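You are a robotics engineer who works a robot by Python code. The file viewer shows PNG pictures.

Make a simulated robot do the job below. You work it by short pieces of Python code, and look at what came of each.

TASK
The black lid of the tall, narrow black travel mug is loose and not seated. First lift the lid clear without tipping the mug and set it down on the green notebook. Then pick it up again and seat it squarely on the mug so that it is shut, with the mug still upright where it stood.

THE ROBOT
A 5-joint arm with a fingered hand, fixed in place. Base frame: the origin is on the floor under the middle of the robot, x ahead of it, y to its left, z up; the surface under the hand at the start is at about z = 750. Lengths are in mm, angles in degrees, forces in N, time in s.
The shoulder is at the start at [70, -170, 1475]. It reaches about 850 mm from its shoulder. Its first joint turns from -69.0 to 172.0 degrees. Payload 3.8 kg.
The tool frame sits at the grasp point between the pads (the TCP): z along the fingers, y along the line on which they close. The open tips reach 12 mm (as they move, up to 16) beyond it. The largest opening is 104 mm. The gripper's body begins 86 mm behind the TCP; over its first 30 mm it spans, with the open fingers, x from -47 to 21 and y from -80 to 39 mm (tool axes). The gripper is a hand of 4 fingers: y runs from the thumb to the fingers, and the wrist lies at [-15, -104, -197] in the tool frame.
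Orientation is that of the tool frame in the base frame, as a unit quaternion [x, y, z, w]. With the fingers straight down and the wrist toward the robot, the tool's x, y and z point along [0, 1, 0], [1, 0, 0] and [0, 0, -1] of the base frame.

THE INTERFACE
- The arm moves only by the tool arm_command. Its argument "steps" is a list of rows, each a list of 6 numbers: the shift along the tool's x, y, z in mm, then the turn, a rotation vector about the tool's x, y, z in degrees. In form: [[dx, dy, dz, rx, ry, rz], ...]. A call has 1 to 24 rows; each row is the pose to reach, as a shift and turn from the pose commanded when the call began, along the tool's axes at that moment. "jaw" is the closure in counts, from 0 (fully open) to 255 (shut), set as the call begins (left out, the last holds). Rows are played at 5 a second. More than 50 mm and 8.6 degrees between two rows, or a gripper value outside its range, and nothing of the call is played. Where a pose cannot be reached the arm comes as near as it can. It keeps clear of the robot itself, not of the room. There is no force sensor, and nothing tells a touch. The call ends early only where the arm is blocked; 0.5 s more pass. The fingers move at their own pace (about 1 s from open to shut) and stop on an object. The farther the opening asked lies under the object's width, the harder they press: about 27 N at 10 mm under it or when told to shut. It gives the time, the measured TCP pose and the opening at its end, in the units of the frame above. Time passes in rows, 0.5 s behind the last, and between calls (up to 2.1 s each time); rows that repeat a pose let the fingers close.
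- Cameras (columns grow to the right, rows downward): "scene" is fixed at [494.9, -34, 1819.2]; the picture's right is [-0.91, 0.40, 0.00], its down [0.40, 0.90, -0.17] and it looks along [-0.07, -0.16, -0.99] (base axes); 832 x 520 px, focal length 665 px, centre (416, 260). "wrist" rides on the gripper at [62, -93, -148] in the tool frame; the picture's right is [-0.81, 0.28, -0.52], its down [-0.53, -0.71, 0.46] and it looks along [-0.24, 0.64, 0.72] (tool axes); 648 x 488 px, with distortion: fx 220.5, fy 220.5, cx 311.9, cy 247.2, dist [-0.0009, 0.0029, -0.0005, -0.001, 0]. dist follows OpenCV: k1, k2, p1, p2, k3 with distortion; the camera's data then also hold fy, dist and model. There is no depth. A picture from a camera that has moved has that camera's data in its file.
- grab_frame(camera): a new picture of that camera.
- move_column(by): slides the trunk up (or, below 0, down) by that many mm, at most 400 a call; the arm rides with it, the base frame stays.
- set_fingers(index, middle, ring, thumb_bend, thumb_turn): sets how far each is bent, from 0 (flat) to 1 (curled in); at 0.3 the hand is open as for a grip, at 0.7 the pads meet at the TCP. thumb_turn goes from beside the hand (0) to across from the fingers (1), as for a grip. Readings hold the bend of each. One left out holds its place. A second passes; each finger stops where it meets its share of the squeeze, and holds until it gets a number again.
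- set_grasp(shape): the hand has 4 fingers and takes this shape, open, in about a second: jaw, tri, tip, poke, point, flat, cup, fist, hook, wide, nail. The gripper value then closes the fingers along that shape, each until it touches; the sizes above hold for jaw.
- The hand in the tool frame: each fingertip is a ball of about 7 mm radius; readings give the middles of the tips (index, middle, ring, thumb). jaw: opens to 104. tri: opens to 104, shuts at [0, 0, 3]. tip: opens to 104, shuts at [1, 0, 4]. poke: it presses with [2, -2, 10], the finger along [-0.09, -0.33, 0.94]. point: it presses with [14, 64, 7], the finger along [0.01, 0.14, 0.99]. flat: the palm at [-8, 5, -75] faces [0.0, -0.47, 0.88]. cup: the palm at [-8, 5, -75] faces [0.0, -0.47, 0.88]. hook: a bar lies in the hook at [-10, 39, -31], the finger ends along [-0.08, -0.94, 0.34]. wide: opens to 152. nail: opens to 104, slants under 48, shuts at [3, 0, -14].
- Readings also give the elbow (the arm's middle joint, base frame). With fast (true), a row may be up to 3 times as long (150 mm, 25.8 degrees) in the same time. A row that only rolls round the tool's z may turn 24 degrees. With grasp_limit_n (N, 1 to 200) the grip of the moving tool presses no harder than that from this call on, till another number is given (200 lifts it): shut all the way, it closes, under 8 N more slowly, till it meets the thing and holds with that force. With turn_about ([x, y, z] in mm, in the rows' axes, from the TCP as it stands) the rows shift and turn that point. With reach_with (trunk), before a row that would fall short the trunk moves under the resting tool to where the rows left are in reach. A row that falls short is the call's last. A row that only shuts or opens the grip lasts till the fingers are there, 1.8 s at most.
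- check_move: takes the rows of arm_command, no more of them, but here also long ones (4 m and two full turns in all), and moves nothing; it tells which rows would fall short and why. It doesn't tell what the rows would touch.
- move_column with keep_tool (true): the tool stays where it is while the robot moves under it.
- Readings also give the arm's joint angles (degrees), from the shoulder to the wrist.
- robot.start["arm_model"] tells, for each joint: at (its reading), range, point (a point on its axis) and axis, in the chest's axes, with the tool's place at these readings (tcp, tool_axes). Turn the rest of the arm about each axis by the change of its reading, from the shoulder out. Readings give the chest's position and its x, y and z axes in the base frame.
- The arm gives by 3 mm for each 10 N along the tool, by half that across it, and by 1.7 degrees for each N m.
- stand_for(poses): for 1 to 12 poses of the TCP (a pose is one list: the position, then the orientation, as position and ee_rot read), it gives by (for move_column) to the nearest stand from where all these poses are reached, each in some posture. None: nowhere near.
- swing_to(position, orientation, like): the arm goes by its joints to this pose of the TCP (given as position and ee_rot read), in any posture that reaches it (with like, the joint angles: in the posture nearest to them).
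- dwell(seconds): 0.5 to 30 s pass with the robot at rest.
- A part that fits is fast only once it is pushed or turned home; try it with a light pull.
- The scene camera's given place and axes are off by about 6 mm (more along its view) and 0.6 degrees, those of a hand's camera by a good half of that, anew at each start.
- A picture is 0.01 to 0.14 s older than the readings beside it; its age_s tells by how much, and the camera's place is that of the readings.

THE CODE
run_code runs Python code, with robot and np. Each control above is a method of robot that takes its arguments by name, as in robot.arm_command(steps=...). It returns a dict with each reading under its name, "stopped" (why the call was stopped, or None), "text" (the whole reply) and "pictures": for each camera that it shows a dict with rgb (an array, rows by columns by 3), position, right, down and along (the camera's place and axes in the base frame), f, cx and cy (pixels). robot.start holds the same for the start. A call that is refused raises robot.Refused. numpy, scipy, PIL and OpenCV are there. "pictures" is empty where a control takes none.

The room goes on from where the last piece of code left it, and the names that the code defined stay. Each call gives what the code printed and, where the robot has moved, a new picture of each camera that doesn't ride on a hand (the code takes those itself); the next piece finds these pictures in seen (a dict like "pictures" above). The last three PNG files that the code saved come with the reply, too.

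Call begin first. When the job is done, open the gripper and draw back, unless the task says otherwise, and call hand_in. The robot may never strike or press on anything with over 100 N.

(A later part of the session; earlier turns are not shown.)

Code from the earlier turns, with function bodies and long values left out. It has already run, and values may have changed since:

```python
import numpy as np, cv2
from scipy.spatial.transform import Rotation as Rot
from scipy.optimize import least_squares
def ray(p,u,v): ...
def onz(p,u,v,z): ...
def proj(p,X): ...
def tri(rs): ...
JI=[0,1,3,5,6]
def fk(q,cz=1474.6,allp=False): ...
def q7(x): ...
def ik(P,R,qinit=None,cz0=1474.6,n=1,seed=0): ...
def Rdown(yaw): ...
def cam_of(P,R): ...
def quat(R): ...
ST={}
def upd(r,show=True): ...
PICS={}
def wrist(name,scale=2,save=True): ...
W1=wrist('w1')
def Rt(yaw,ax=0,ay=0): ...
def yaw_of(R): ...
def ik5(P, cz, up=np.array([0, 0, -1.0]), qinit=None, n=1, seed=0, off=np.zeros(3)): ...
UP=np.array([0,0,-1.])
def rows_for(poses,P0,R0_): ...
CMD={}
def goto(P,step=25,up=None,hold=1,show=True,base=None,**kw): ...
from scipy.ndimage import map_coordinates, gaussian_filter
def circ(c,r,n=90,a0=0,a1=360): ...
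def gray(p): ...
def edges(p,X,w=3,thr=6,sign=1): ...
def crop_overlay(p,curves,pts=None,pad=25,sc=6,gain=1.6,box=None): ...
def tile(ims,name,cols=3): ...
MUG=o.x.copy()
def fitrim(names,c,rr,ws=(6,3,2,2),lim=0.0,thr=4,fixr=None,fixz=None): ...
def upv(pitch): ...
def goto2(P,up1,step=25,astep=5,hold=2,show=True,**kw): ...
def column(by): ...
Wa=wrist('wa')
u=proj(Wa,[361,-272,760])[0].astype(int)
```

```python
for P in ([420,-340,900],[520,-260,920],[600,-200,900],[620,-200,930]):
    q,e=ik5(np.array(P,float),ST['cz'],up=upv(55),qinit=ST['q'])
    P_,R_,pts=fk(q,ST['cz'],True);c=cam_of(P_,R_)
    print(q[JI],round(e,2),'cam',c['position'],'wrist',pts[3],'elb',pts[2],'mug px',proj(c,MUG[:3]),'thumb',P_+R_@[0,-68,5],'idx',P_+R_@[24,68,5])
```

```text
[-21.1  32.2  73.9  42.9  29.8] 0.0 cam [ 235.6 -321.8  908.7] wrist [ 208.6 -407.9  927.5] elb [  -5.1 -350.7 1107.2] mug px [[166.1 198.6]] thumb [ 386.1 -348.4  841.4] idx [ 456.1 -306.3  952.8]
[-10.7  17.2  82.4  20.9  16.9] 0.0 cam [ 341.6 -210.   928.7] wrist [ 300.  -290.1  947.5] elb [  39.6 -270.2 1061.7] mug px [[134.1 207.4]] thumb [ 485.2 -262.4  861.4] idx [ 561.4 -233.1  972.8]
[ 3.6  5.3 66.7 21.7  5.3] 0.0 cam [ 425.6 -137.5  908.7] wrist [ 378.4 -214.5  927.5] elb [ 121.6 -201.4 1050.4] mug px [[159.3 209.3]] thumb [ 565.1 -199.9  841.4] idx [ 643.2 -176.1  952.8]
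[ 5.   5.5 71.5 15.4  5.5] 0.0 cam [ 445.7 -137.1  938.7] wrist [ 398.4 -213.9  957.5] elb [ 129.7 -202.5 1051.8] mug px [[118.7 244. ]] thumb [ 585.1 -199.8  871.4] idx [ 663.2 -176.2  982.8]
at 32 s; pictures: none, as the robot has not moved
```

```python
goto2([400,-360,890],upv(55))
goto2([520,-260,900],upv(55),hold=3);Wb=wrist('wb',save=False)
goto2([620,-205,885],upv(55),hold=3);Wc=wrist('wc')
goto2([650,-200,930],upv(55),hold=3);Wd=wrist('wd',save=False)
ims=[]
for p in (Wc,Wd):
    u=proj(p,MUG[:3])[0].astype(int)
    ims.append(crop_overlay(p,[circ(MUG,MUG[3],40)],box=(u[0]-85,u[1]-70,u[0]+75,u[1]+80),sc=6,gain=2.0))
tile(ims,'zoom.png')
```

```text
t 32.8 P [398.5, -359.0, 889.8] rot [0.542, 0.705, 0.364, 0.279] open 103.5 q [-21.8, 33.9, 0.0, 69.0, 0.0, 48.6, 31.2] cz 1385.8 stopped None
t 34.9 P [517.0, -259.1, 902.7] rot [0.61, 0.645, 0.335, 0.315] open 103.5 q [-9.7, 15.9, 0.0, 78.2, 0.0, 23.7, 15.8] cz 1385.8 stopped None
t 37.3 P [618.8, -205.3, 884.8] rot [0.632, 0.625, 0.323, 0.326] open 103.5 q [8.7, 5.4, 0.0, 57.2, 0.0, 25.8, 5.3] cz 1385.8 stopped None
t 38.5 P [648.6, -199.6, 927.9] rot [0.633, 0.624, 0.322, 0.327] open 103.5 q [10.5, 5.0, 0.0, 64.6, 0.0, 16.5, 4.9] cz 1385.8 stopped None
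at 39 s; pictures: scene, wc.png, zoom.png
```

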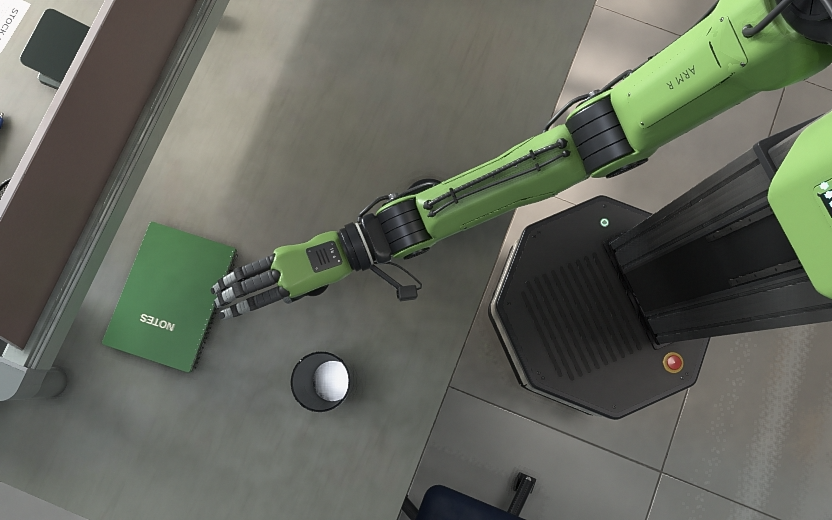

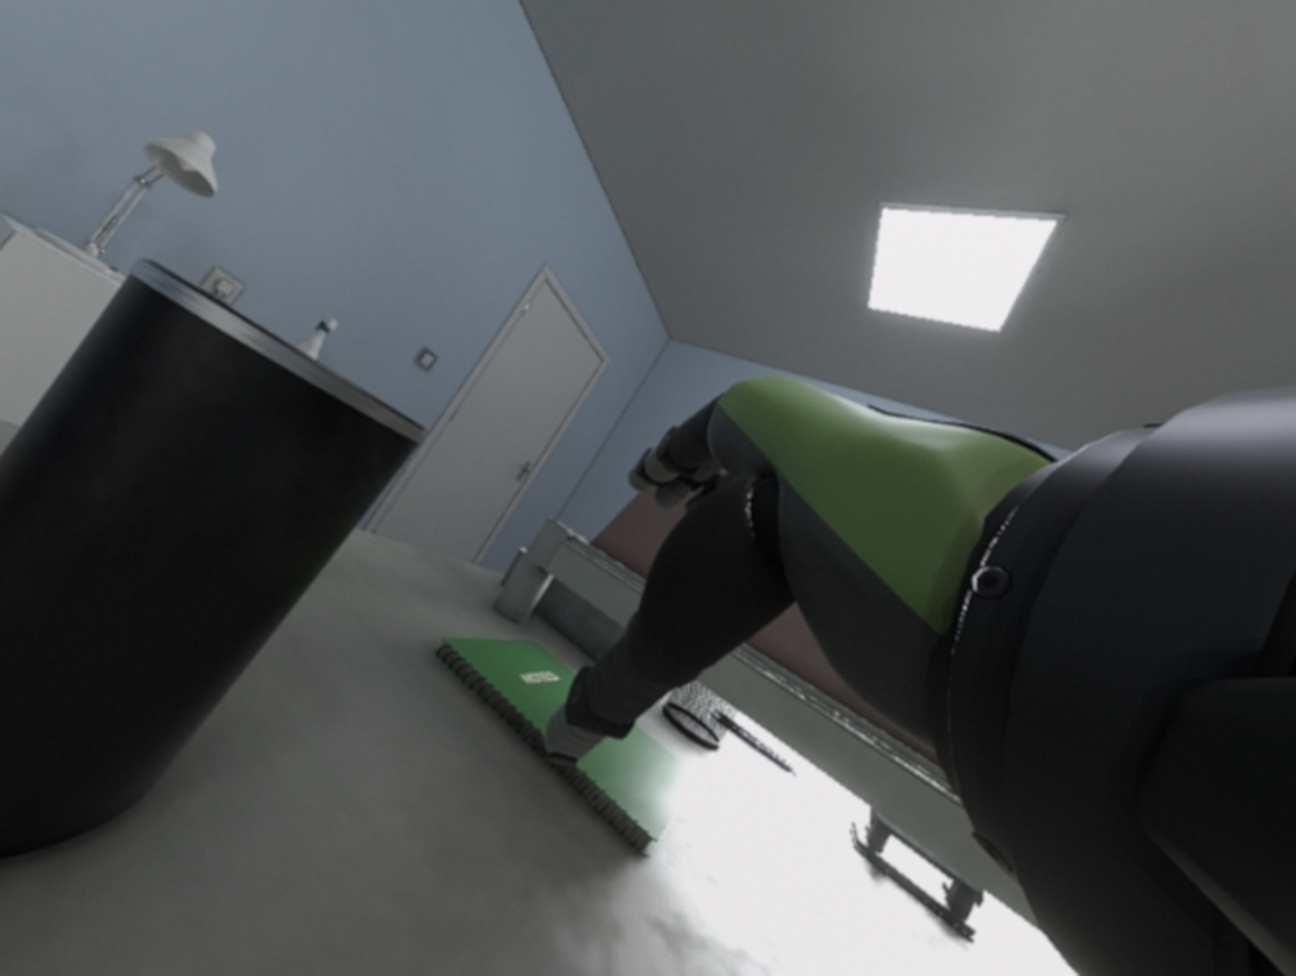

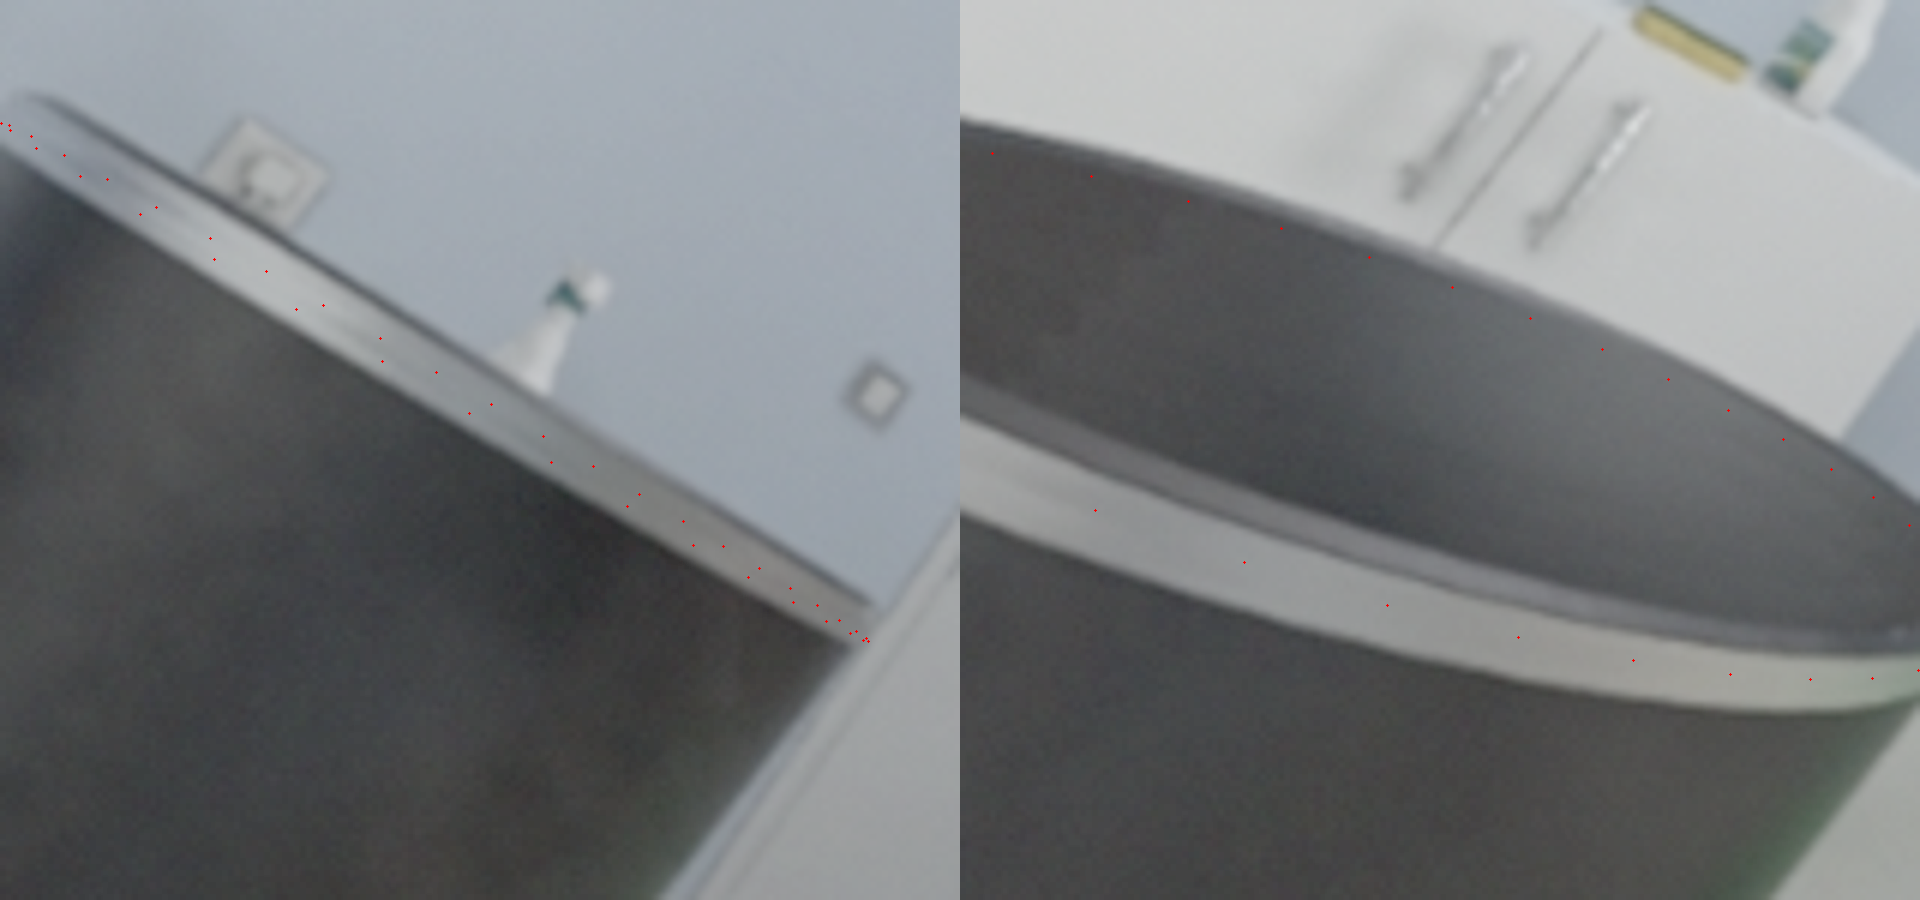

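```python
PICS['w1']=W1
WN=['w0','w1','w2','w3','w4','w5','w6','w7','w8','w9','wa','wb','wc','wd']
mask=np.full((488,648),255,np.uint8)
cv2.fillPoly(mask,[np.array([(305,235),(355,180),(400,180),(450,197),(560,205),(600,185),(648,185),(648,488),(515,488),(455,380),(400,315),(325,375),(280,392),(265,370),(285,325),(315,285),(325,260)])],0)
sift=cv2.SIFT_create(contrastThreshold=0.008,edgeThreshold=6)
FE={}
def feats(n):
    g=cv2.cvtColor(PICS[n]['rgb'],cv2.COLOR_RGB2GRAY)
    k,d=sift.detectAndCompute(g,mask)
    uv=np.array([a.pt for a in k])-0.25
    d=np.sqrt(d/d.sum(1,keepdims=True))
    sz=np.array([a.size for a in k])
    FE[n]=(uv,d.astype(np.float32),np.array([ray(PICS[n],*a)[1] for a in uv]),sz)
for n in WN: feats(n)
print({n:len(FE[n][0]) for n in WN})
def match(a,b):
    m=cv2.BFMatcher().knnMatch(FE[a][1],FE[b][1],k=2);out=[]
    bl=PICS[b]['position']-PICS[a]['position'];bl=bl/np.linalg.norm(bl)
    for x,y in m:
        if x.distance<0.75*y.distance and FE[a][3][x.queryIdx]<9:
            da,db=FE[a][2][x.queryIdx],FE[b][2][x.trainIdx]
            nn=np.cross(bl,da);nn/=np.linalg.norm(nn)
            if abs(nn@db)<0.025:
                X,_=tri([(PICS[a]['position'],da),(PICS[b]['position'],db)])
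                if 80<(X-PICS[a]['position'])@da<8000 and X[2]>-300: out.append((x.queryIdx,x.trainIdx))
    return out
MT={}
for i,a in enumerate(WN):
    for b in WN[i+1:]:
        m=match(a,b)
        if len(m)>=5: MT[a,b]=m
print({k:len(v) for k,v in MT.items()})
```

```text
{'w0': 423, 'w1': 610, 'w2': 283, 'w3': 298, 'w4': 271, 'w5': 256, 'w6': 396, 'w7': 346, 'w8': 279, 'w9': 297, 'wa': 278, 'wb': 283, 'wc': 269, 'wd': 361}
{('w0', 'w1'): 17, ('w0', 'w2'): 43, ('w0', 'w3'): 42, ('w0', 'w4'): 53, ('w0', 'w5'): 51, ('w0', 'w6'): 32, ('w0', 'w7'): 6, ('w0', 'w9'): 9, ('w0', 'wb'): 7, ('w0', 'wc'): 6, ('w0', 'wd'): 7, ('w1', 'w6'): 20, ('w1', 'w7'): 5, ('w1', 'w9'): 7, ('w2', 'w3'): 60, ('w2', 'w4'): 56, ('w2', 'w5'): 66, ('w2', 'wc'): 5, ('w2', 'wd'): 8, ('w3', 'w4'): 46, ('w3', 'w5'): 55, ('w3', 'wc'): 6, ('w3', 'wd'): 6, ('w4', 'w5'): 48, ('w4', 'w6'): 9, ('w4', 'wc'): 5, ('w5', 'wc'): 6, ('w5', 'wd'): 11, ('w6', 'w7'): 35, ('w6', 'w8'): 5, ('w6', 'w9'): 37, ('w6', 'wb'): 6, ('w6', 'wd'): 6, ('w7', 'w8'): 20, ('w7', 'w9'): 26, ('w7', 'wa'): 6, ('w7', 'wb'): 16, ('w7', 'wc'): 7, ('w7', 'wd'): 16, ('w8', 'w9'): 8, ('w8', 'wa'): 6, ('w8', 'wd'): 11, ('w9', 'wb'): 7, ('w9', 'wd'): 7, ('wa', 'wb'): 20, ('wa', 'wc'): 18, ('wa', 'wd'): 23, ('wb', 'wc'): 46, ('wb', 'wd'): 40, ('wc', 'wd'): 42}
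at 39 s; pictures: none, as the robot has not moved
```

```python
def build_tracks(MT):
    par={}
    def find(x):
        par.setdefault(x,x)
        while par[x]!=x: par[x]=par[par[x]];x=par[x]
        return x
    for (a,b),m in MT.items():
        for i,j in m:
            ka=(a,tuple(FE[a][0][i].round(1)));kb=(b,tuple(FE[b][0][j].round(1)))
            par[find(ka)]=find(kb)
    T={}
    for x in list(par): T.setdefault(find(x),[]).append(x)
    return [t for t in T.values() if len({a for a,_ in t})==len(t)]
TR=build_tracks(MT);print(len(TR),np.bincount([len(t) for t in TR]))
def camray(p,uv):
    uv=np.asarray(uv,float).reshape(-1,1,2)
    if 'dist' in p:
        K=np.array([[p['f'],0,p['cx']],[0,p['fy'],p['cy']],[0,0,1]])
        xy=cv2.undistortPoints(uv,K,np.array(p['dist']))[:,0]
    else: xy=(uv[:,0]-[p['cx'],p['cy']])/p['f']
    d=np.c_[xy,np.ones(len(xy))];return d/np.linalg.norm(d,axis=1)[:,None]
def Cof(p):
    C=np.c_[p['right'],p['down'],p['along']];u,_,vt=np.linalg.svd(C);return u@vt
def corr(p,m,e=np.zeros(6)):
    C=Cof(p);C2=Rot.from_rotvec(np.radians(e[3:])).as_matrix()@C@Rot.from_rotvec(np.radians(m[3:])).as_matrix()
    o=dict(p);o.update(position=p['position']+C@m[:3]+e[:3],right=C2[:,0],down=C2[:,1],along=C2[:,2]);return o
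def setup(TR,WN):
    ci=np.array([WN.index(a) for t in TR for a,_ in t]);ti=np.array([k for k,t in enumerate(TR) for _ in t])
    dc=np.array([camray(PICS[a],uv)[0] for t in TR for a,uv in t]);return ci,ti,dc
def featres(cams,ci,ti,dc):
    Cs=np.array([np.c_[c['right'],c['down'],c['along']] for c in cams]);Os=np.array([c['position'] for c in cams])
    d=np.einsum('nij,nj->ni',Cs[ci],dc);o=Os[ci];n=ti.max()+1;w=np.ones(len(d))
    for _ in range(2):
        M=(np.eye(3)-d[:,:,None]*d[:,None,:])*w[:,None,None]
        A=np.zeros((n,3,3));b=np.zeros((n,3));np.add.at(A,ti,M);np.add.at(b,ti,np.einsum('nij,nj->ni',M,o))
        X=np.linalg.solve(A,b[...,None])[...,0];w=1e6/((X[ti]-o)**2).sum(1)
    v=np.einsum('nji,nj->ni',Cs[ci],X[ti]-o)
    return (v[:,:2]/v[:,2:]-dc[:,:2]/dc[:,2:])*220.5,X
sig=np.array([.6,.6,.6,.12,.12,.12]);sm=np.array([3,3,3,.4,.4,.4])
x=np.zeros(6+6*len(WN));T=TR
for it,th in enumerate([3,1.2,0.9,0.9]):
    ci,ti,dc=setup(T,WN)
    def f(x):
        cams=[corr(PICS[n],x[:6],x[6+6*k:12+6*k]) for k,n in enumerate(WN)]
        r_=featres(cams,ci,ti,dc)[0].ravel()/0.3
        r_=np.sign(r_)*np.sqrt(np.log1p(r_**2/2)*2)
        return np.r_[r_,x[:6]/sm,(x[6:].reshape(-1,6)/sig).ravel()]
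    o=least_squares(f,x,max_nfev=30);x=o.x
    cams=[corr(PICS[n],x[:6],x[6+6*k:12+6*k]) for k,n in enumerate(WN)]
    rs,X=featres(cams,ci,ti,dc);er=np.linalg.norm(rs,axis=1);mx=np.zeros(len(T));np.maximum.at(mx,ti,er)
    print(len(T),x[:6].round(2).tolist(),np.median(er).round(2))
    T=[t for t,m in zip(T,mx) if m<th]
print(np.sqrt(np.diag(np.linalg.inv(o.jac.T@o.jac)))[:6].round(2).tolist())
for k,n in enumerate(WN): print(n,x[6+6*k:12+6*k].round(2).tolist())
XB=x.copy()
print(np.sort(X[(abs(X[:,2]-755)<25)&(X[:,0]<1100)][:,2]))
```

```text
332 [  0   0 196  67  41  24   1   3]
332 [-0.04, -0.0, 0.11, 0.18, 0.27, 0.3] 0.22
307 [0.15, -0.32, 0.09, 0.15, 0.27, 0.3] 0.2
265 [0.56, -0.13, -0.49, 0.18, 0.31, 0.27] 0.17
256 [0.35, -0.29, -0.48, 0.18, 0.3, 0.27] 0.16
[1.41, 0.89, 0.73, 0.1, 0.08, 0.07]
w0 [0.56, 0.42, 0.42, 0.11, -0.0, 0.09]
w1 [-0.38, 0.04, -0.17, -0.06, 0.01, -0.02]
w2 [-0.32, 0.56, 0.23, 0.03, -0.01, 0.03]
w3 [0.3, -0.36, -0.74, 0.0, -0.05, 0.0]
w4 [-0.35, -0.28, 0.14, 0.01, -0.02, -0.01]
w5 [-0.23, -0.37, 0.67, -0.07, -0.04, 0.03]
w6 [0.55, -0.64, 0.47, -0.01, -0.04, -0.01]
w7 [0.33, 0.36, -0.51, 0.02, 0.08, 0.01]
w8 [-0.74, -0.11, 0.25, -0.03, 0.02, -0.16]
w9 [0.32, 0.2, -0.71, -0.23, 0.12, -0.02]
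wa [0.0, 0.82, -0.4, -0.01, 0.02, 0.05]
wb [-0.04, -0.24, -0.31, 0.06, -0.07, 0.08]
wc [-0.6, -0.83, -0.19, 0.11, 0.09, 0.06]
wd [0.59, 0.43, 0.85, -0.03, -0.01, 0.06]
[738.3 743.3 744.6 746.2 747.9 748.7 750.5 752.2 752.4 753.6 754.2 754.6 756.3 757.2 757.4 758.  758.5 759.  759.7 761.6 763.3 763.7 763.9 764.2 765.6 767.5
 768.1 769.5 770.9 772.1 773.5 776.5]
at 39 s; pictures: none, as the robot has not moved
```

```python
def edges2(p,c,r,sel,sign=1,w=2.5,thr=4,n=120,msk=mask):
    X=circ(c,r,n);uv=proj(p,X)
    if ((X-p['position'])@p['along']).min()<20: return np.zeros((0,2))
    # image normal pointing to the side of larger radius (sign) – robust for near edge-on views via tangent
    tg=np.roll(uv,-1,0)-np.roll(uv,1,0);nr=np.c_[tg[:,1],-tg[:,0]];nr/=np.linalg.norm(nr,axis=1)[:,None]
    if ((uv-uv.mean(0))*nr).sum()<0: nr=-nr
    d=p['position']-np.array(c[:3]);out=(X-c[:3])/r;sv=(out@d-r)/np.linalg.norm(d)
    g=gaussian_filter(((p['rgb']/255.)**2.2).mean(2),0.5);g0=gaussian_filter(gray(p),0.5)
    ds=np.arange(-w,w+.01,0.1);res=[];H,W=g.shape
    for i in np.where(sel(sv))[0]:
        u,v=uv[i]
        if not(4<u<W-5 and 4<v<H-5): continue
        if msk is not None and msk[int(v),int(u)]==0: continue
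        pts=uv[i]+ds[:,None]*nr[i]
        pr=map_coordinates(g0,[pts[:,1],pts[:,0]],order=3,prefilter=False,mode='nearest')
        gr=np.gradient(pr,0.1)*sign;j=gr.argmax()
        if gr[j]>thr and 0<j<len(ds)-1: res.append(pts[j])
    return np.array(res).reshape(-1,2)
def circres(p,dc,c,r):
    # approx pixel distance of rays from the circle
    C=np.c_[p['right'],p['down'],p['along']];o=p['position']-np.array(c[:3])
    xy=dc[:,:2]/dc[:,2:]
    def F(xy):
        d=np.c_[xy,np.ones(len(xy))]@C.T
        return (o[0]*d[:,2]-o[2]*d[:,0])**2+(o[1]*d[:,2]-o[2]*d[:,1])**2-r*r*d[:,2]**2
    h=1e-4;gx=(F(xy+[h,0])-F(xy-[h,0]))/(2*h);gy=(F(xy+[0,h])-F(xy-[0,h]))/(2*h)
    return F(xy)/np.hypot(gx,gy)*p['f']
# params: mug cx cy zt ro zb rb ; lid cx cy ztop r zbot
g=np.array([615,-71,894,41.3,890,41.3, 361,-272,770,41.4,750.])
def circs(g): return dict(A=(g[:3],g[3]),B=([g[0],g[1],g[4]],g[5]),LT=(g[6:9],g[9]),LB=([g[6],g[7],g[10]],g[9]))
USE=dict(A=['w0','w2','w3','w4','w5','w6','wd'],B=['w4','w6','wd','w3'],LT=['w0','w6','w7','w8','w9','wa'],LB=['w7','w8','wa'])
SEL=dict(A=lambda s:(s<-0.08)|(s>0.3),B=lambda s:s>0.3,LT=lambda s:s<-0.1,LB=lambda s:s>0.1)
x=np.r_[XB,g];ci,ti,dc=setup(T,WN);NW=len(WN)
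for it,w in enumerate([4,3,2,1.5]):
    cams={n:corr(PICS[n],x[:6],x[6+6*k:12+6*k]) for k,n in enumerate(WN)};cs=circs(x[-11:]);ED={}
    for key in USE:
        for n in USE[key]:
            e=edges2(cams[n],np.array(cs[key][0]),cs[key][1],SEL[key],sign=-1 if key=='B' else 1,w=w+(2 if n=='wd' and it<2 else 0))
            if len(e)>4: ED[key,n]=(e,camray(PICS[n],e))
    def f(x,ret=False):
        cams={n:corr(PICS[n],x[:6],x[6+6*k:12+6*k]) for k,n in enumerate(WN)};cs=circs(x[-11:])
        r1=featres(list(cams.values()),ci,ti,dc)[0].ravel()/0.25
        r2=[circres(cams[n],ED[key,n][1],*cs[key]) for key,n in ED]
        if ret: return r2
        r_=np.r_[r1,np.concatenate(r2)/0.5]
        r_=np.sign(r_)*np.sqrt(np.log1p(r_**2/2)*2)
        return np.r_[r_,x[:6]/sm,(x[6:-11].reshape(-1,6)/sig).ravel()]
    o=least_squares(f,x,max_nfev=15);x=o.x
    print(x[:6].round(2).tolist(),x[-11:].round(2).tolist())
print(np.sqrt(np.diag(np.linalg.inv(o.jac.T@o.jac)))[np.r_[0:6,-11:0]].round(2).tolist())
for k,r_ in zip(ED,f(x,True)): print(k,len(r_),r_.mean().round(2),r_.std().round(2))
XB2=x.copy();MNT=x[:6].copy();G=x[-11:].copy()
CAM={n:corr(PICS[n],x[:6],x[6+6*k:12+6*k]) for k,n in enumerate(WN)};cs=circs(G)
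tile([crop_overlay(CAM[n],[circ(*cs['A'],60),circ(*cs['B'],60)],pad=8,sc=sc) for n,sc in [('w4',7),('w5',7),('wc',4),('wd',3)]]+[crop_overlay(CAM[n],[circ(*cs['LT'],60),circ(*cs['LB'],60)],pad=8,sc=sc) for n,sc in [('wa',4),('w8',6)]],'fit.png')
```

```text
[0.47, 0.64, 0.1, -0.06, 0.1, 0.08] [614.6, -72.18, 894.68, 40.94, 890.38, 41.63, 361.41, -273.81, 769.28, 41.59, 748.18]
[0.19, 0.69, 0.18, -0.07, 0.09, 0.08] [614.46, -71.99, 894.52, 40.92, 890.32, 41.65, 361.39, -273.56, 769.06, 41.56, 747.96]
[0.3, 0.72, 0.22, -0.08, 0.07, 0.07] [614.44, -72.09, 894.44, 40.93, 890.31, 41.68, 361.3, -273.69, 769.08, 41.57, 748.04]
[0.28, 0.72, 0.24, -0.09, 0.08, 0.07] [614.44, -72.08, 894.4, 40.93, 890.29, 41.7, 361.27, -273.7, 769.08, 41.57, 748.07]
[1.1, 0.57, 0.48, 0.07, 0.06, 0.05, 0.52, 1.16, 0.55, 0.08, 0.55, 0.16, 0.56, 1.15, 0.63, 0.09, 0.67]
('A', 'w0') 96 -0.3 0.23
('A', 'w2') 64 -0.06 0.21
('A', 'w3') 62 0.04 0.13
('A', 'w4') 95 -0.06 0.28
('A', 'w5') 76 0.03 0.12
('A', 'w6') 47 -0.03 0.16
('A', 'wd') 79 0.21 0.27
('B', 'w4') 29 0.01 0.09
('B', 'w6') 35 0.04 0.11
('B', 'wd') 25 -0.04 0.15
('B', 'w3') 6 0.09 0.06
('LT', 'w0') 54 -0.02 0.46
('LT', 'w6') 64 0.1 0.36
('LT', 'w7') 62 -0.18 0.52
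('LT', 'w8') 62 -0.09 0.36
('LT', 'w9') 75 -0.02 0.49
('LT', 'wa') 65 -0.15 0.45
('LB', 'w7') 40 0.02 0.21
('LB', 'w8') 46 0.05 0.15
('LB', 'wa') 47 0.08 0.24
at 39 s; pictures: none, as the robot has not moved
```

```python
def plan(P,up1,step=25,astep=6,off=np.zeros(3)):
    P=np.array(P,float);P0,R0_=(CMD['P'],CMD['R']) if CMD else (ST['P'],ST['R'])
    up0=R0_.T@[0,0,1];A0=P0+R0_@off
    def pose(s_,q):
        u=up0+(up1-up0)*s_;u/=np.linalg.norm(u)
        q,e=ik5(A0+(P-A0)*s_,ST['cz'],up=u,qinit=q,off=off);assert e<0.5,(s_,e,q)
        return q,fk(q,ST['cz'])
    ang=np.degrees(np.arccos(np.clip(up0@up1,-1,1)))
    n=max(1,int(np.ceil(np.linalg.norm(P-A0)/step)),int(np.ceil(ang/astep)))
    q=ST['q'];poses=[];s_=0;last=(P0,R0_)
    while s_<1-1e-9:
        ds=min(1/n,1-s_)
        for _ in range(6):
            q2,ps=pose(s_+ds,q)
            if np.degrees(Rot.from_matrix(last[1].T@ps[1]).magnitude())<astep*1.15 and np.linalg.norm(ps[0]-last[0])<max(step*1.3,3): break
            ds/=2
        s_+=ds;q=q2;poses.append(ps);last=ps
    return poses
def play(poses,hold=2,show=True,**kw):
    poses=list(poses)+[poses[-1]]*hold
    while poses:
        ch,poses=poses[:24],poses[24:]
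        P0,R0_=(CMD['P'],CMD['R']) if CMD else (ST['P'],ST['R'])
        r=upd(robot.arm_command(steps=rows_for(ch,P0,R0_),**kw),show and not poses)
        CMD['P'],CMD['R']=ch[-1]
        if r['stopped']: print(r['text']);CMD.clear();break
    return r
def go(P,up=None,step=25,astep=6,hold=2,off=np.zeros(3),show=True,**kw):
    return play(plan(P,UP if up is None else up,step,astep,off),hold,show,**kw)
def wristc(name,save=False):
    p=wrist(name,save=save);CAM[name]=corr(p,MNT);TP[name]=(ST['P'].copy(),ST['R'].copy());return CAM[name]
TP={}
go([520,-240,940],upv(55))
go([400,-270,900])
r=upd(robot.set_grasp(shape='tri'));print(r['fingertips'],r['bend'])
go([361,-273.5,830],hold=3)
p=wristc('we',True)
print(yaw_of(ST['R']))
```

```text
t 40.3 P [518.3, -238.2, 940.3] rot [0.605, 0.65, 0.335, 0.315] open 103.5 q [-12.5, 15.4, 0.0, 89.8, 0.0, 15.0, 14.8] cz 1385.4 stopped None
t 42.8 P [397.3, -269.6, 898.8] rot [0.825, 0.566, -0.001, -0.001] open 103.5 q [-15.1, 19.1, 0.0, 118.1, 0.0, -69.6, 31.7] cz 1385.4 stopped None
t 43.7 P [397.3, -269.9, 898.8] rot [0.824, 0.567, -0.002, 0.0] open 101.9 q [-15.1, 19.2, 0.0, 118.0, 0.0, -69.6, 31.7] cz 1385.4 stopped None
[[9.0, 57.9, 2.5], [-9.7, 59.1, 4.6], [-25.2, -6.5, -51.9], [0.7, -59.0, 2.0]] [0.31, 0.3, 0.93, 0.3, 0.97]
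t 45.2 P [359.5, -273.9, 829.3] rot [0.804, 0.594, -0.004, -0.002] open 101.9 q [-22.1, 18.4, 0.0, 108.8, 0.0, -52.7, 29.3] cz 1385.4 stopped None
-17.086507061356418
at 45 s; pictures: scene, we.png
```

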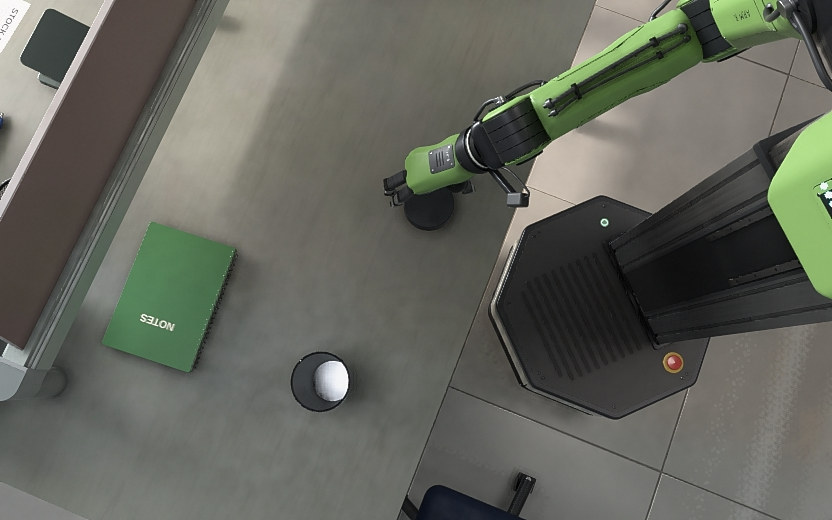

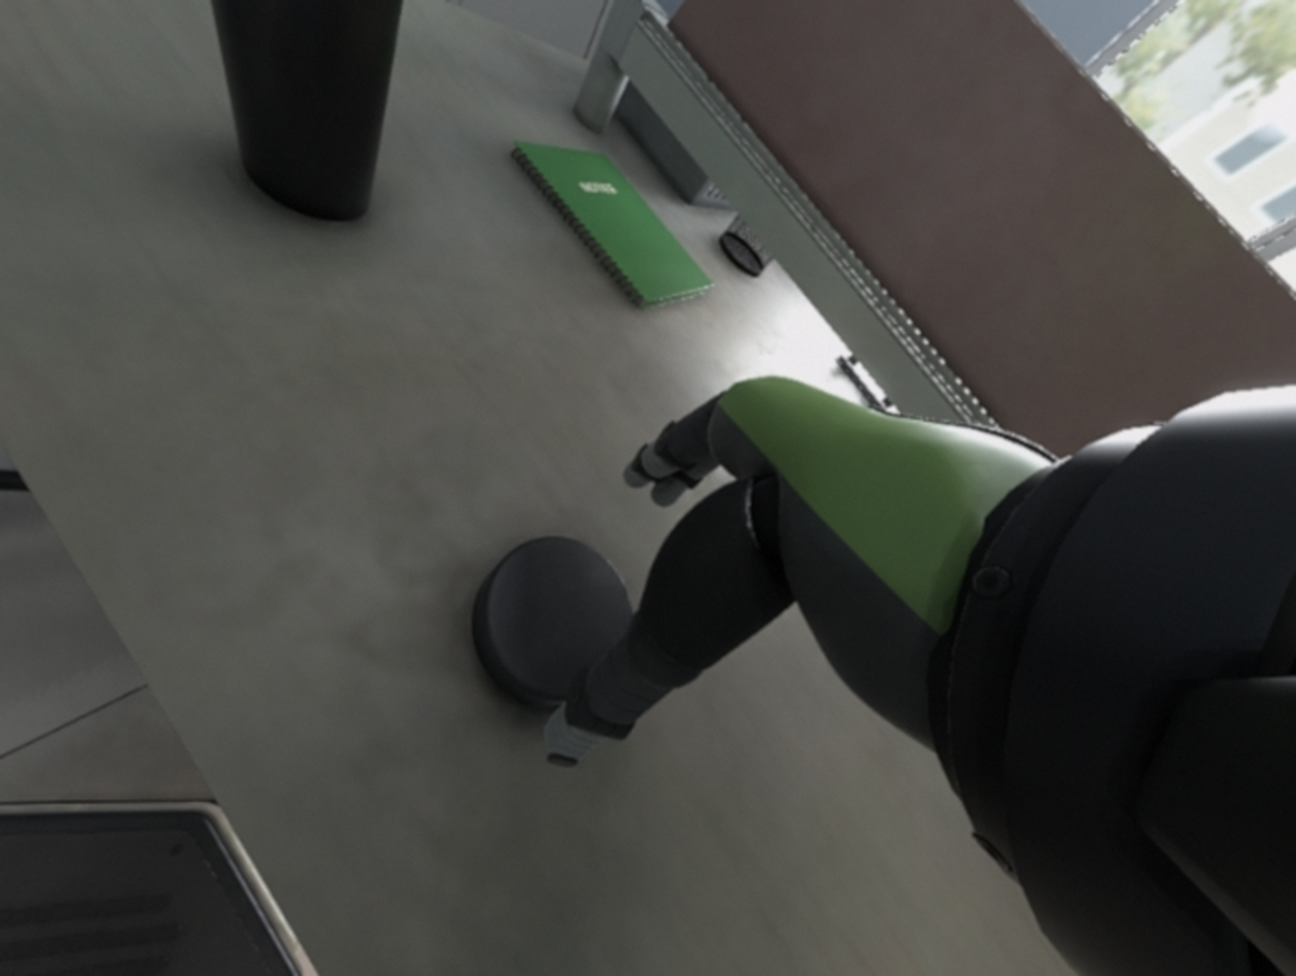

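```python
def tipcurves(p,r,rad=7):
    out=[]
    for t in r['fingertips']:
        c=ST['P']+ST['R']@np.array(t);d=c-p['position'];d/=np.linalg.norm(d)
        a=np.cross(d,[0,0,1]);a/=np.linalg.norm(a);b=np.cross(d,a);th=np.linspace(0,2*np.pi,16)
        out.append(c+rad*(np.cos(th)[:,None]*a+np.sin(th)[:,None]*b))
    return np.vstack(out)
ims=[crop_overlay(p,[circ(*cs['LT'],60),circ(*cs['LB'],60),tipcurves(p,ST['r'])],box=(225,210,375,395),sc=6,gain=2)]
def jaw(v,n=5,**kw):
    r=upd(robot.arm_command(steps=[[0]*6]*n,jaw=v,**kw),False);print('jaw',v,'open',r['opening'],r['fingertips'],r['bend'],'P',r['position'],r['stopped']);return r
for v in (25,50): jaw(v)
p=wristc('wf')
ims.append(crop_overlay(p,[circ(*cs['LT'],60),circ(*cs['LB'],60),tipcurves(p,ST['r'])],box=(225,210,375,395),sc=6,gain=2))
jaw(75);jaw(0)
tile(ims,'fit.png')
```

```text
jaw 25 open 96.3 [[9.7, 53.8, 4.3], [-9.3, 54.4, 4.7], [-25.8, -7.0, -54.5], [-0.9, -55.5, 3.4]] [0.33, 0.34, 0.95, 0.33, 0.98] P [359.4, -274.1, 829.2] None
jaw 50 open 83.8 [[8.2, 48.7, 4.5], [-9.1, 49.0, 4.7], [-24.4, -7.3, -56.0], [-0.2, -49.5, 3.1]] [0.38, 0.38, 0.95, 0.38, 0.98] P [359.4, -274.1, 829.2] None
jaw 75 open 72.1 [[9.0, 43.7, 3.8], [-8.6, 44.0, 4.7], [-23.8, -6.7, -54.7], [0.0, -44.1, 3.4]] [0.42, 0.42, 0.95, 0.43, 0.99] P [359.4, -274.1, 829.2] None
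jaw 0 open 102.5 [[8.9, 58.0, 2.9], [-9.6, 58.2, 4.0], [-23.8, -6.7, -54.7], [0.5, -60.1, 1.3]] [0.3, 0.3, 0.95, 0.3, 0.97] P [359.4, -274.1, 829.2] None
at 51 s; pictures: scene, fit.png
```

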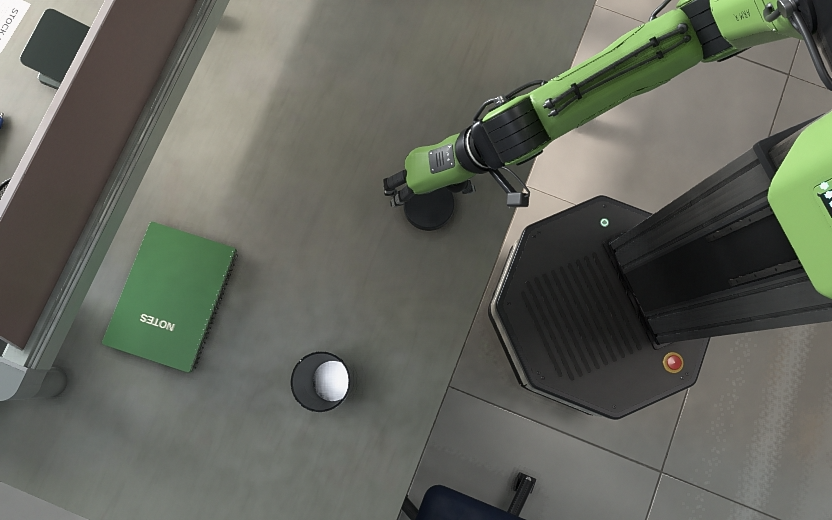

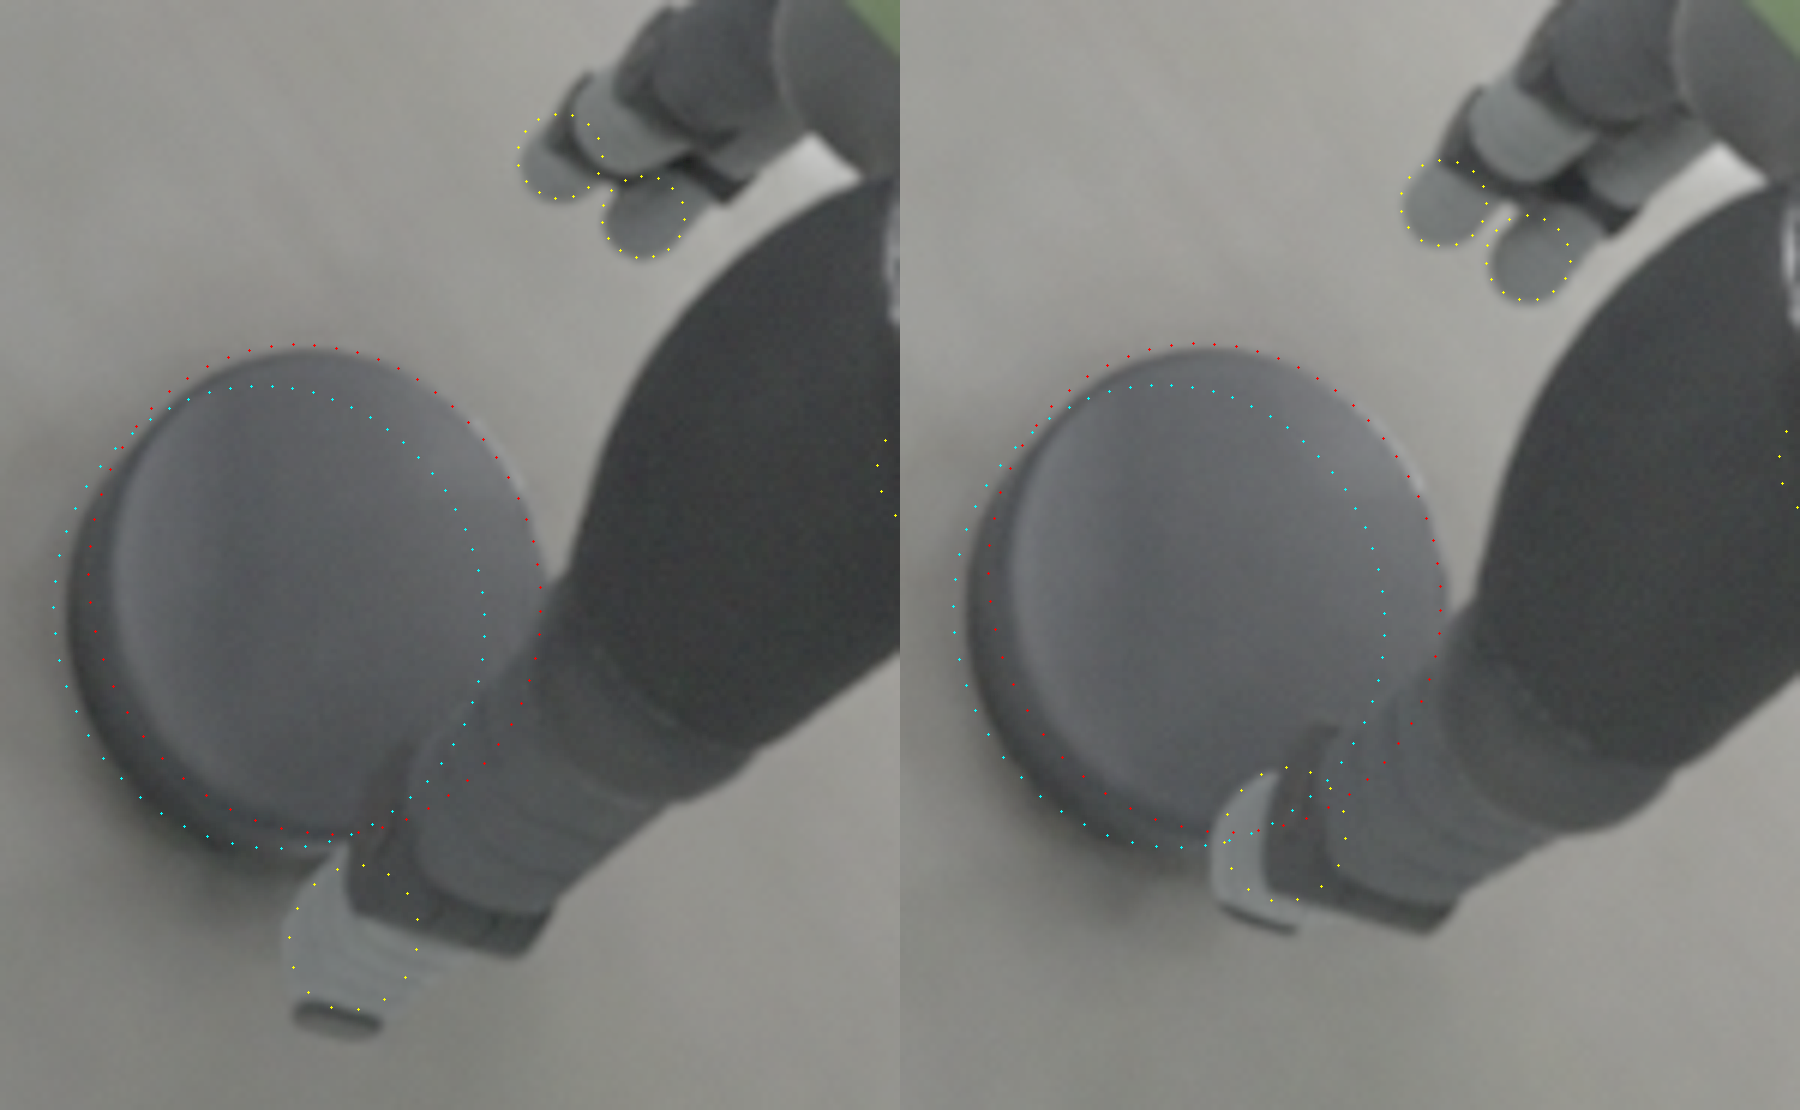

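```python
def fitlid(p,c0,h=21,r=41.6,ws=(3,2,1.5),fitz=False,msk=mask):
    c=np.array(c0,float)
    for w in ws:
        e1=edges2(p,c,r,lambda s:s<-0.1,w=w,msk=msk);e2=edges2(p,c-[0,0,h],r,lambda s:s>0.08,w=w,msk=msk)
        d1,d2=camray(p,e1),(camray(p,e2) if len(e2) else None)
        def f(x):
            cc=np.r_[x[:2],x[2] if fitz else c[2]]
            return np.r_[circres(p,d1,cc,r),circres(p,d2,cc-[0,0,h],r) if d2 is not None else []]
        o=least_squares(f,c if fitz else c[:2],loss='soft_l1',f_scale=0.3);c[:len(o.x)]=o.x
    return c,round(float(np.std(o.fun)),2),len(e1),len(e2)
print(fitlid(CAM['we'],G[6:9]),fitlid(CAM['we'],G[6:9],fitz=True))
go([361.8,-274.3,790],step=15)
p=wristc('wg');print(fitlid(p,G[6:9]),fitlid(p,G[6:9],fitz=True))
ims=[crop_overlay(p,[circ(*cs['LT'],60),circ(*cs['LB'],60),tipcurves(p,ST['r'])],box=(225,210,375,395),sc=6,gain=2)]
go([361.8,-274.3,767],step=8,hold=3)
p=wristc('wh');print(fitlid(p,G[6:9]),fitlid(p,G[6:9],fitz=True))
ims.append(crop_overlay(p,[circ(*cs['LT'],60),circ(*cs['LB'],60),tipcurves(p,ST['r'])],box=(225,210,375,395),sc=6,gain=2))
tile(ims,'fit.png')
```

```text
(array([ 360.7, -275.4,  769.1]), 0.29, 35, 24) (array([ 361.5, -275.7,  767.4]), 0.24, 35, 24)
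t 52.5 P [359.2, -273.0, 788.6] rot [0.797, 0.604, -0.002, -0.002] open 102.5 q [-20.6, 16.5, 0.0, 99.8, 0.0, -44.8, 26.4] cz 1385.4 stopped None
(array([ 361.4, -274.2,  769.1]), 0.23, 29, 24) (array([ 361.1, -274.1,  769.7]), 0.23, 29, 24)
t 53.8 P [358.6, -275.3, 768.7] rot [0.793, 0.609, -0.003, -0.001] open 102.5 q [-19.4, 15.4, 0.0, 94.5, 0.0, -40.3, 24.6] cz 1385.4 stopped None
(array([ 361.2, -274.8,  769.1]), 0.15, 16, 24) (array([ 360.8, -274.7,  769.8]), 0.14, 16, 23)
at 54 s; pictures: scene, fit.png
```

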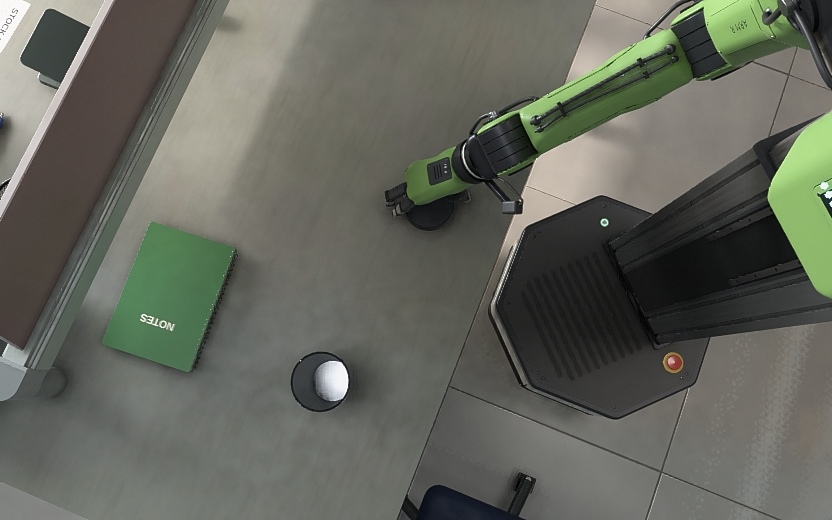

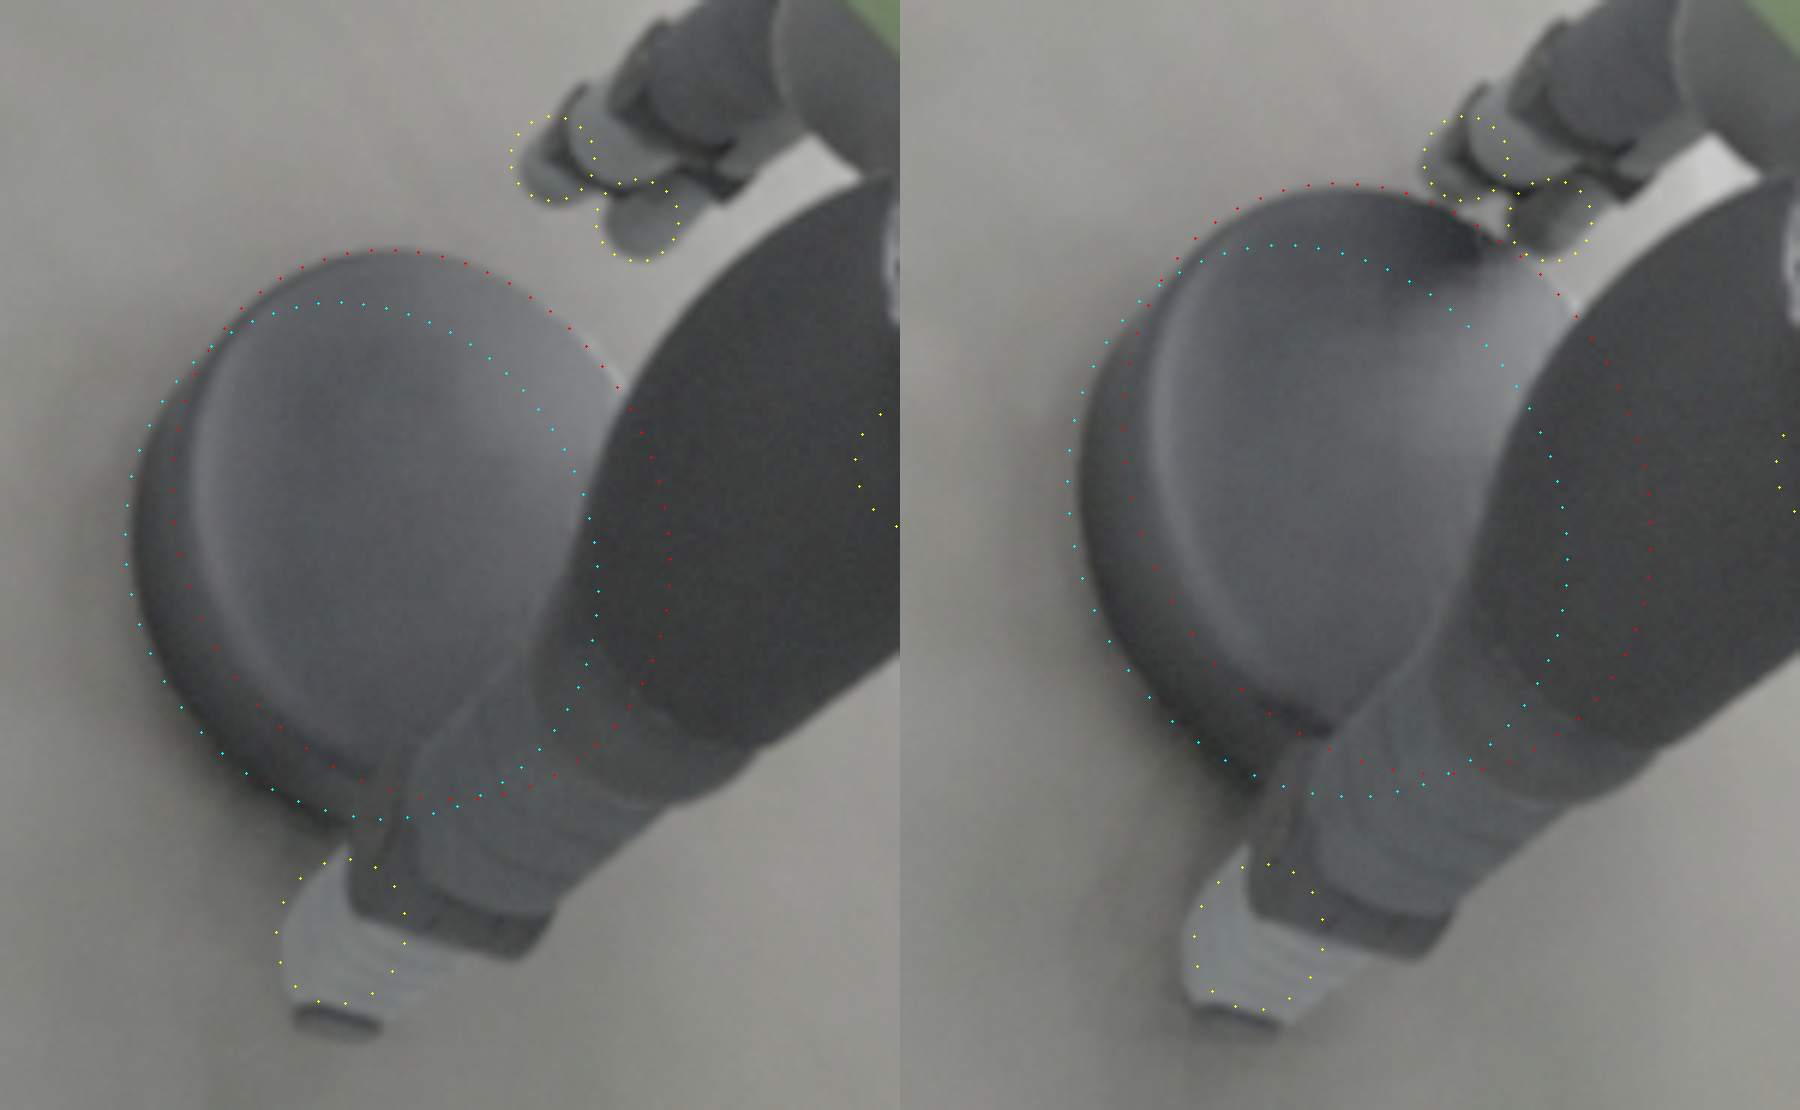

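```python
go(CMD['P']+[2.3,0.3,-3],step=4,hold=3)
r=jaw(120,n=8,grasp_limit_n=15)
p=wristc('wi');c,*rest=fitlid(p,[361,-274.7,769.3]);print(c,rest,'in tool',ST['R'].T@(c-ST['P']))
tile([crop_overlay(p,[circ(c,41.6,60),circ(c-[0,0,21],41.6,60),tipcurves(p,ST['r'])],box=(225,210,375,395),sc=6,gain=2)],'fit.png')
```

```text
t 54.7 P [361.0, -273.9, 763.5] rot [0.793, 0.609, -0.002, -0.001] open 102.5 q [-18.8, 15.2, 0.0, 93.2, 0.0, -39.7, 24.3] cz 1385.7 stopped None
jaw 120 open 76.8 [[9.0, 44.1, 3.6], [-8.3, 45.3, 4.0], [-24.7, -4.2, -64.9], [0.3, -46.1, 3.2]] [0.41, 0.41, 1.0, 0.4, 0.99] P [361.2, -274.0, 763.5] None
[ 359.8 -273.7  769.3] [0.24, 15, 23] in tool [-0.1 -1.4 -5.8]
at 57 s; pictures: scene, fit.png
```

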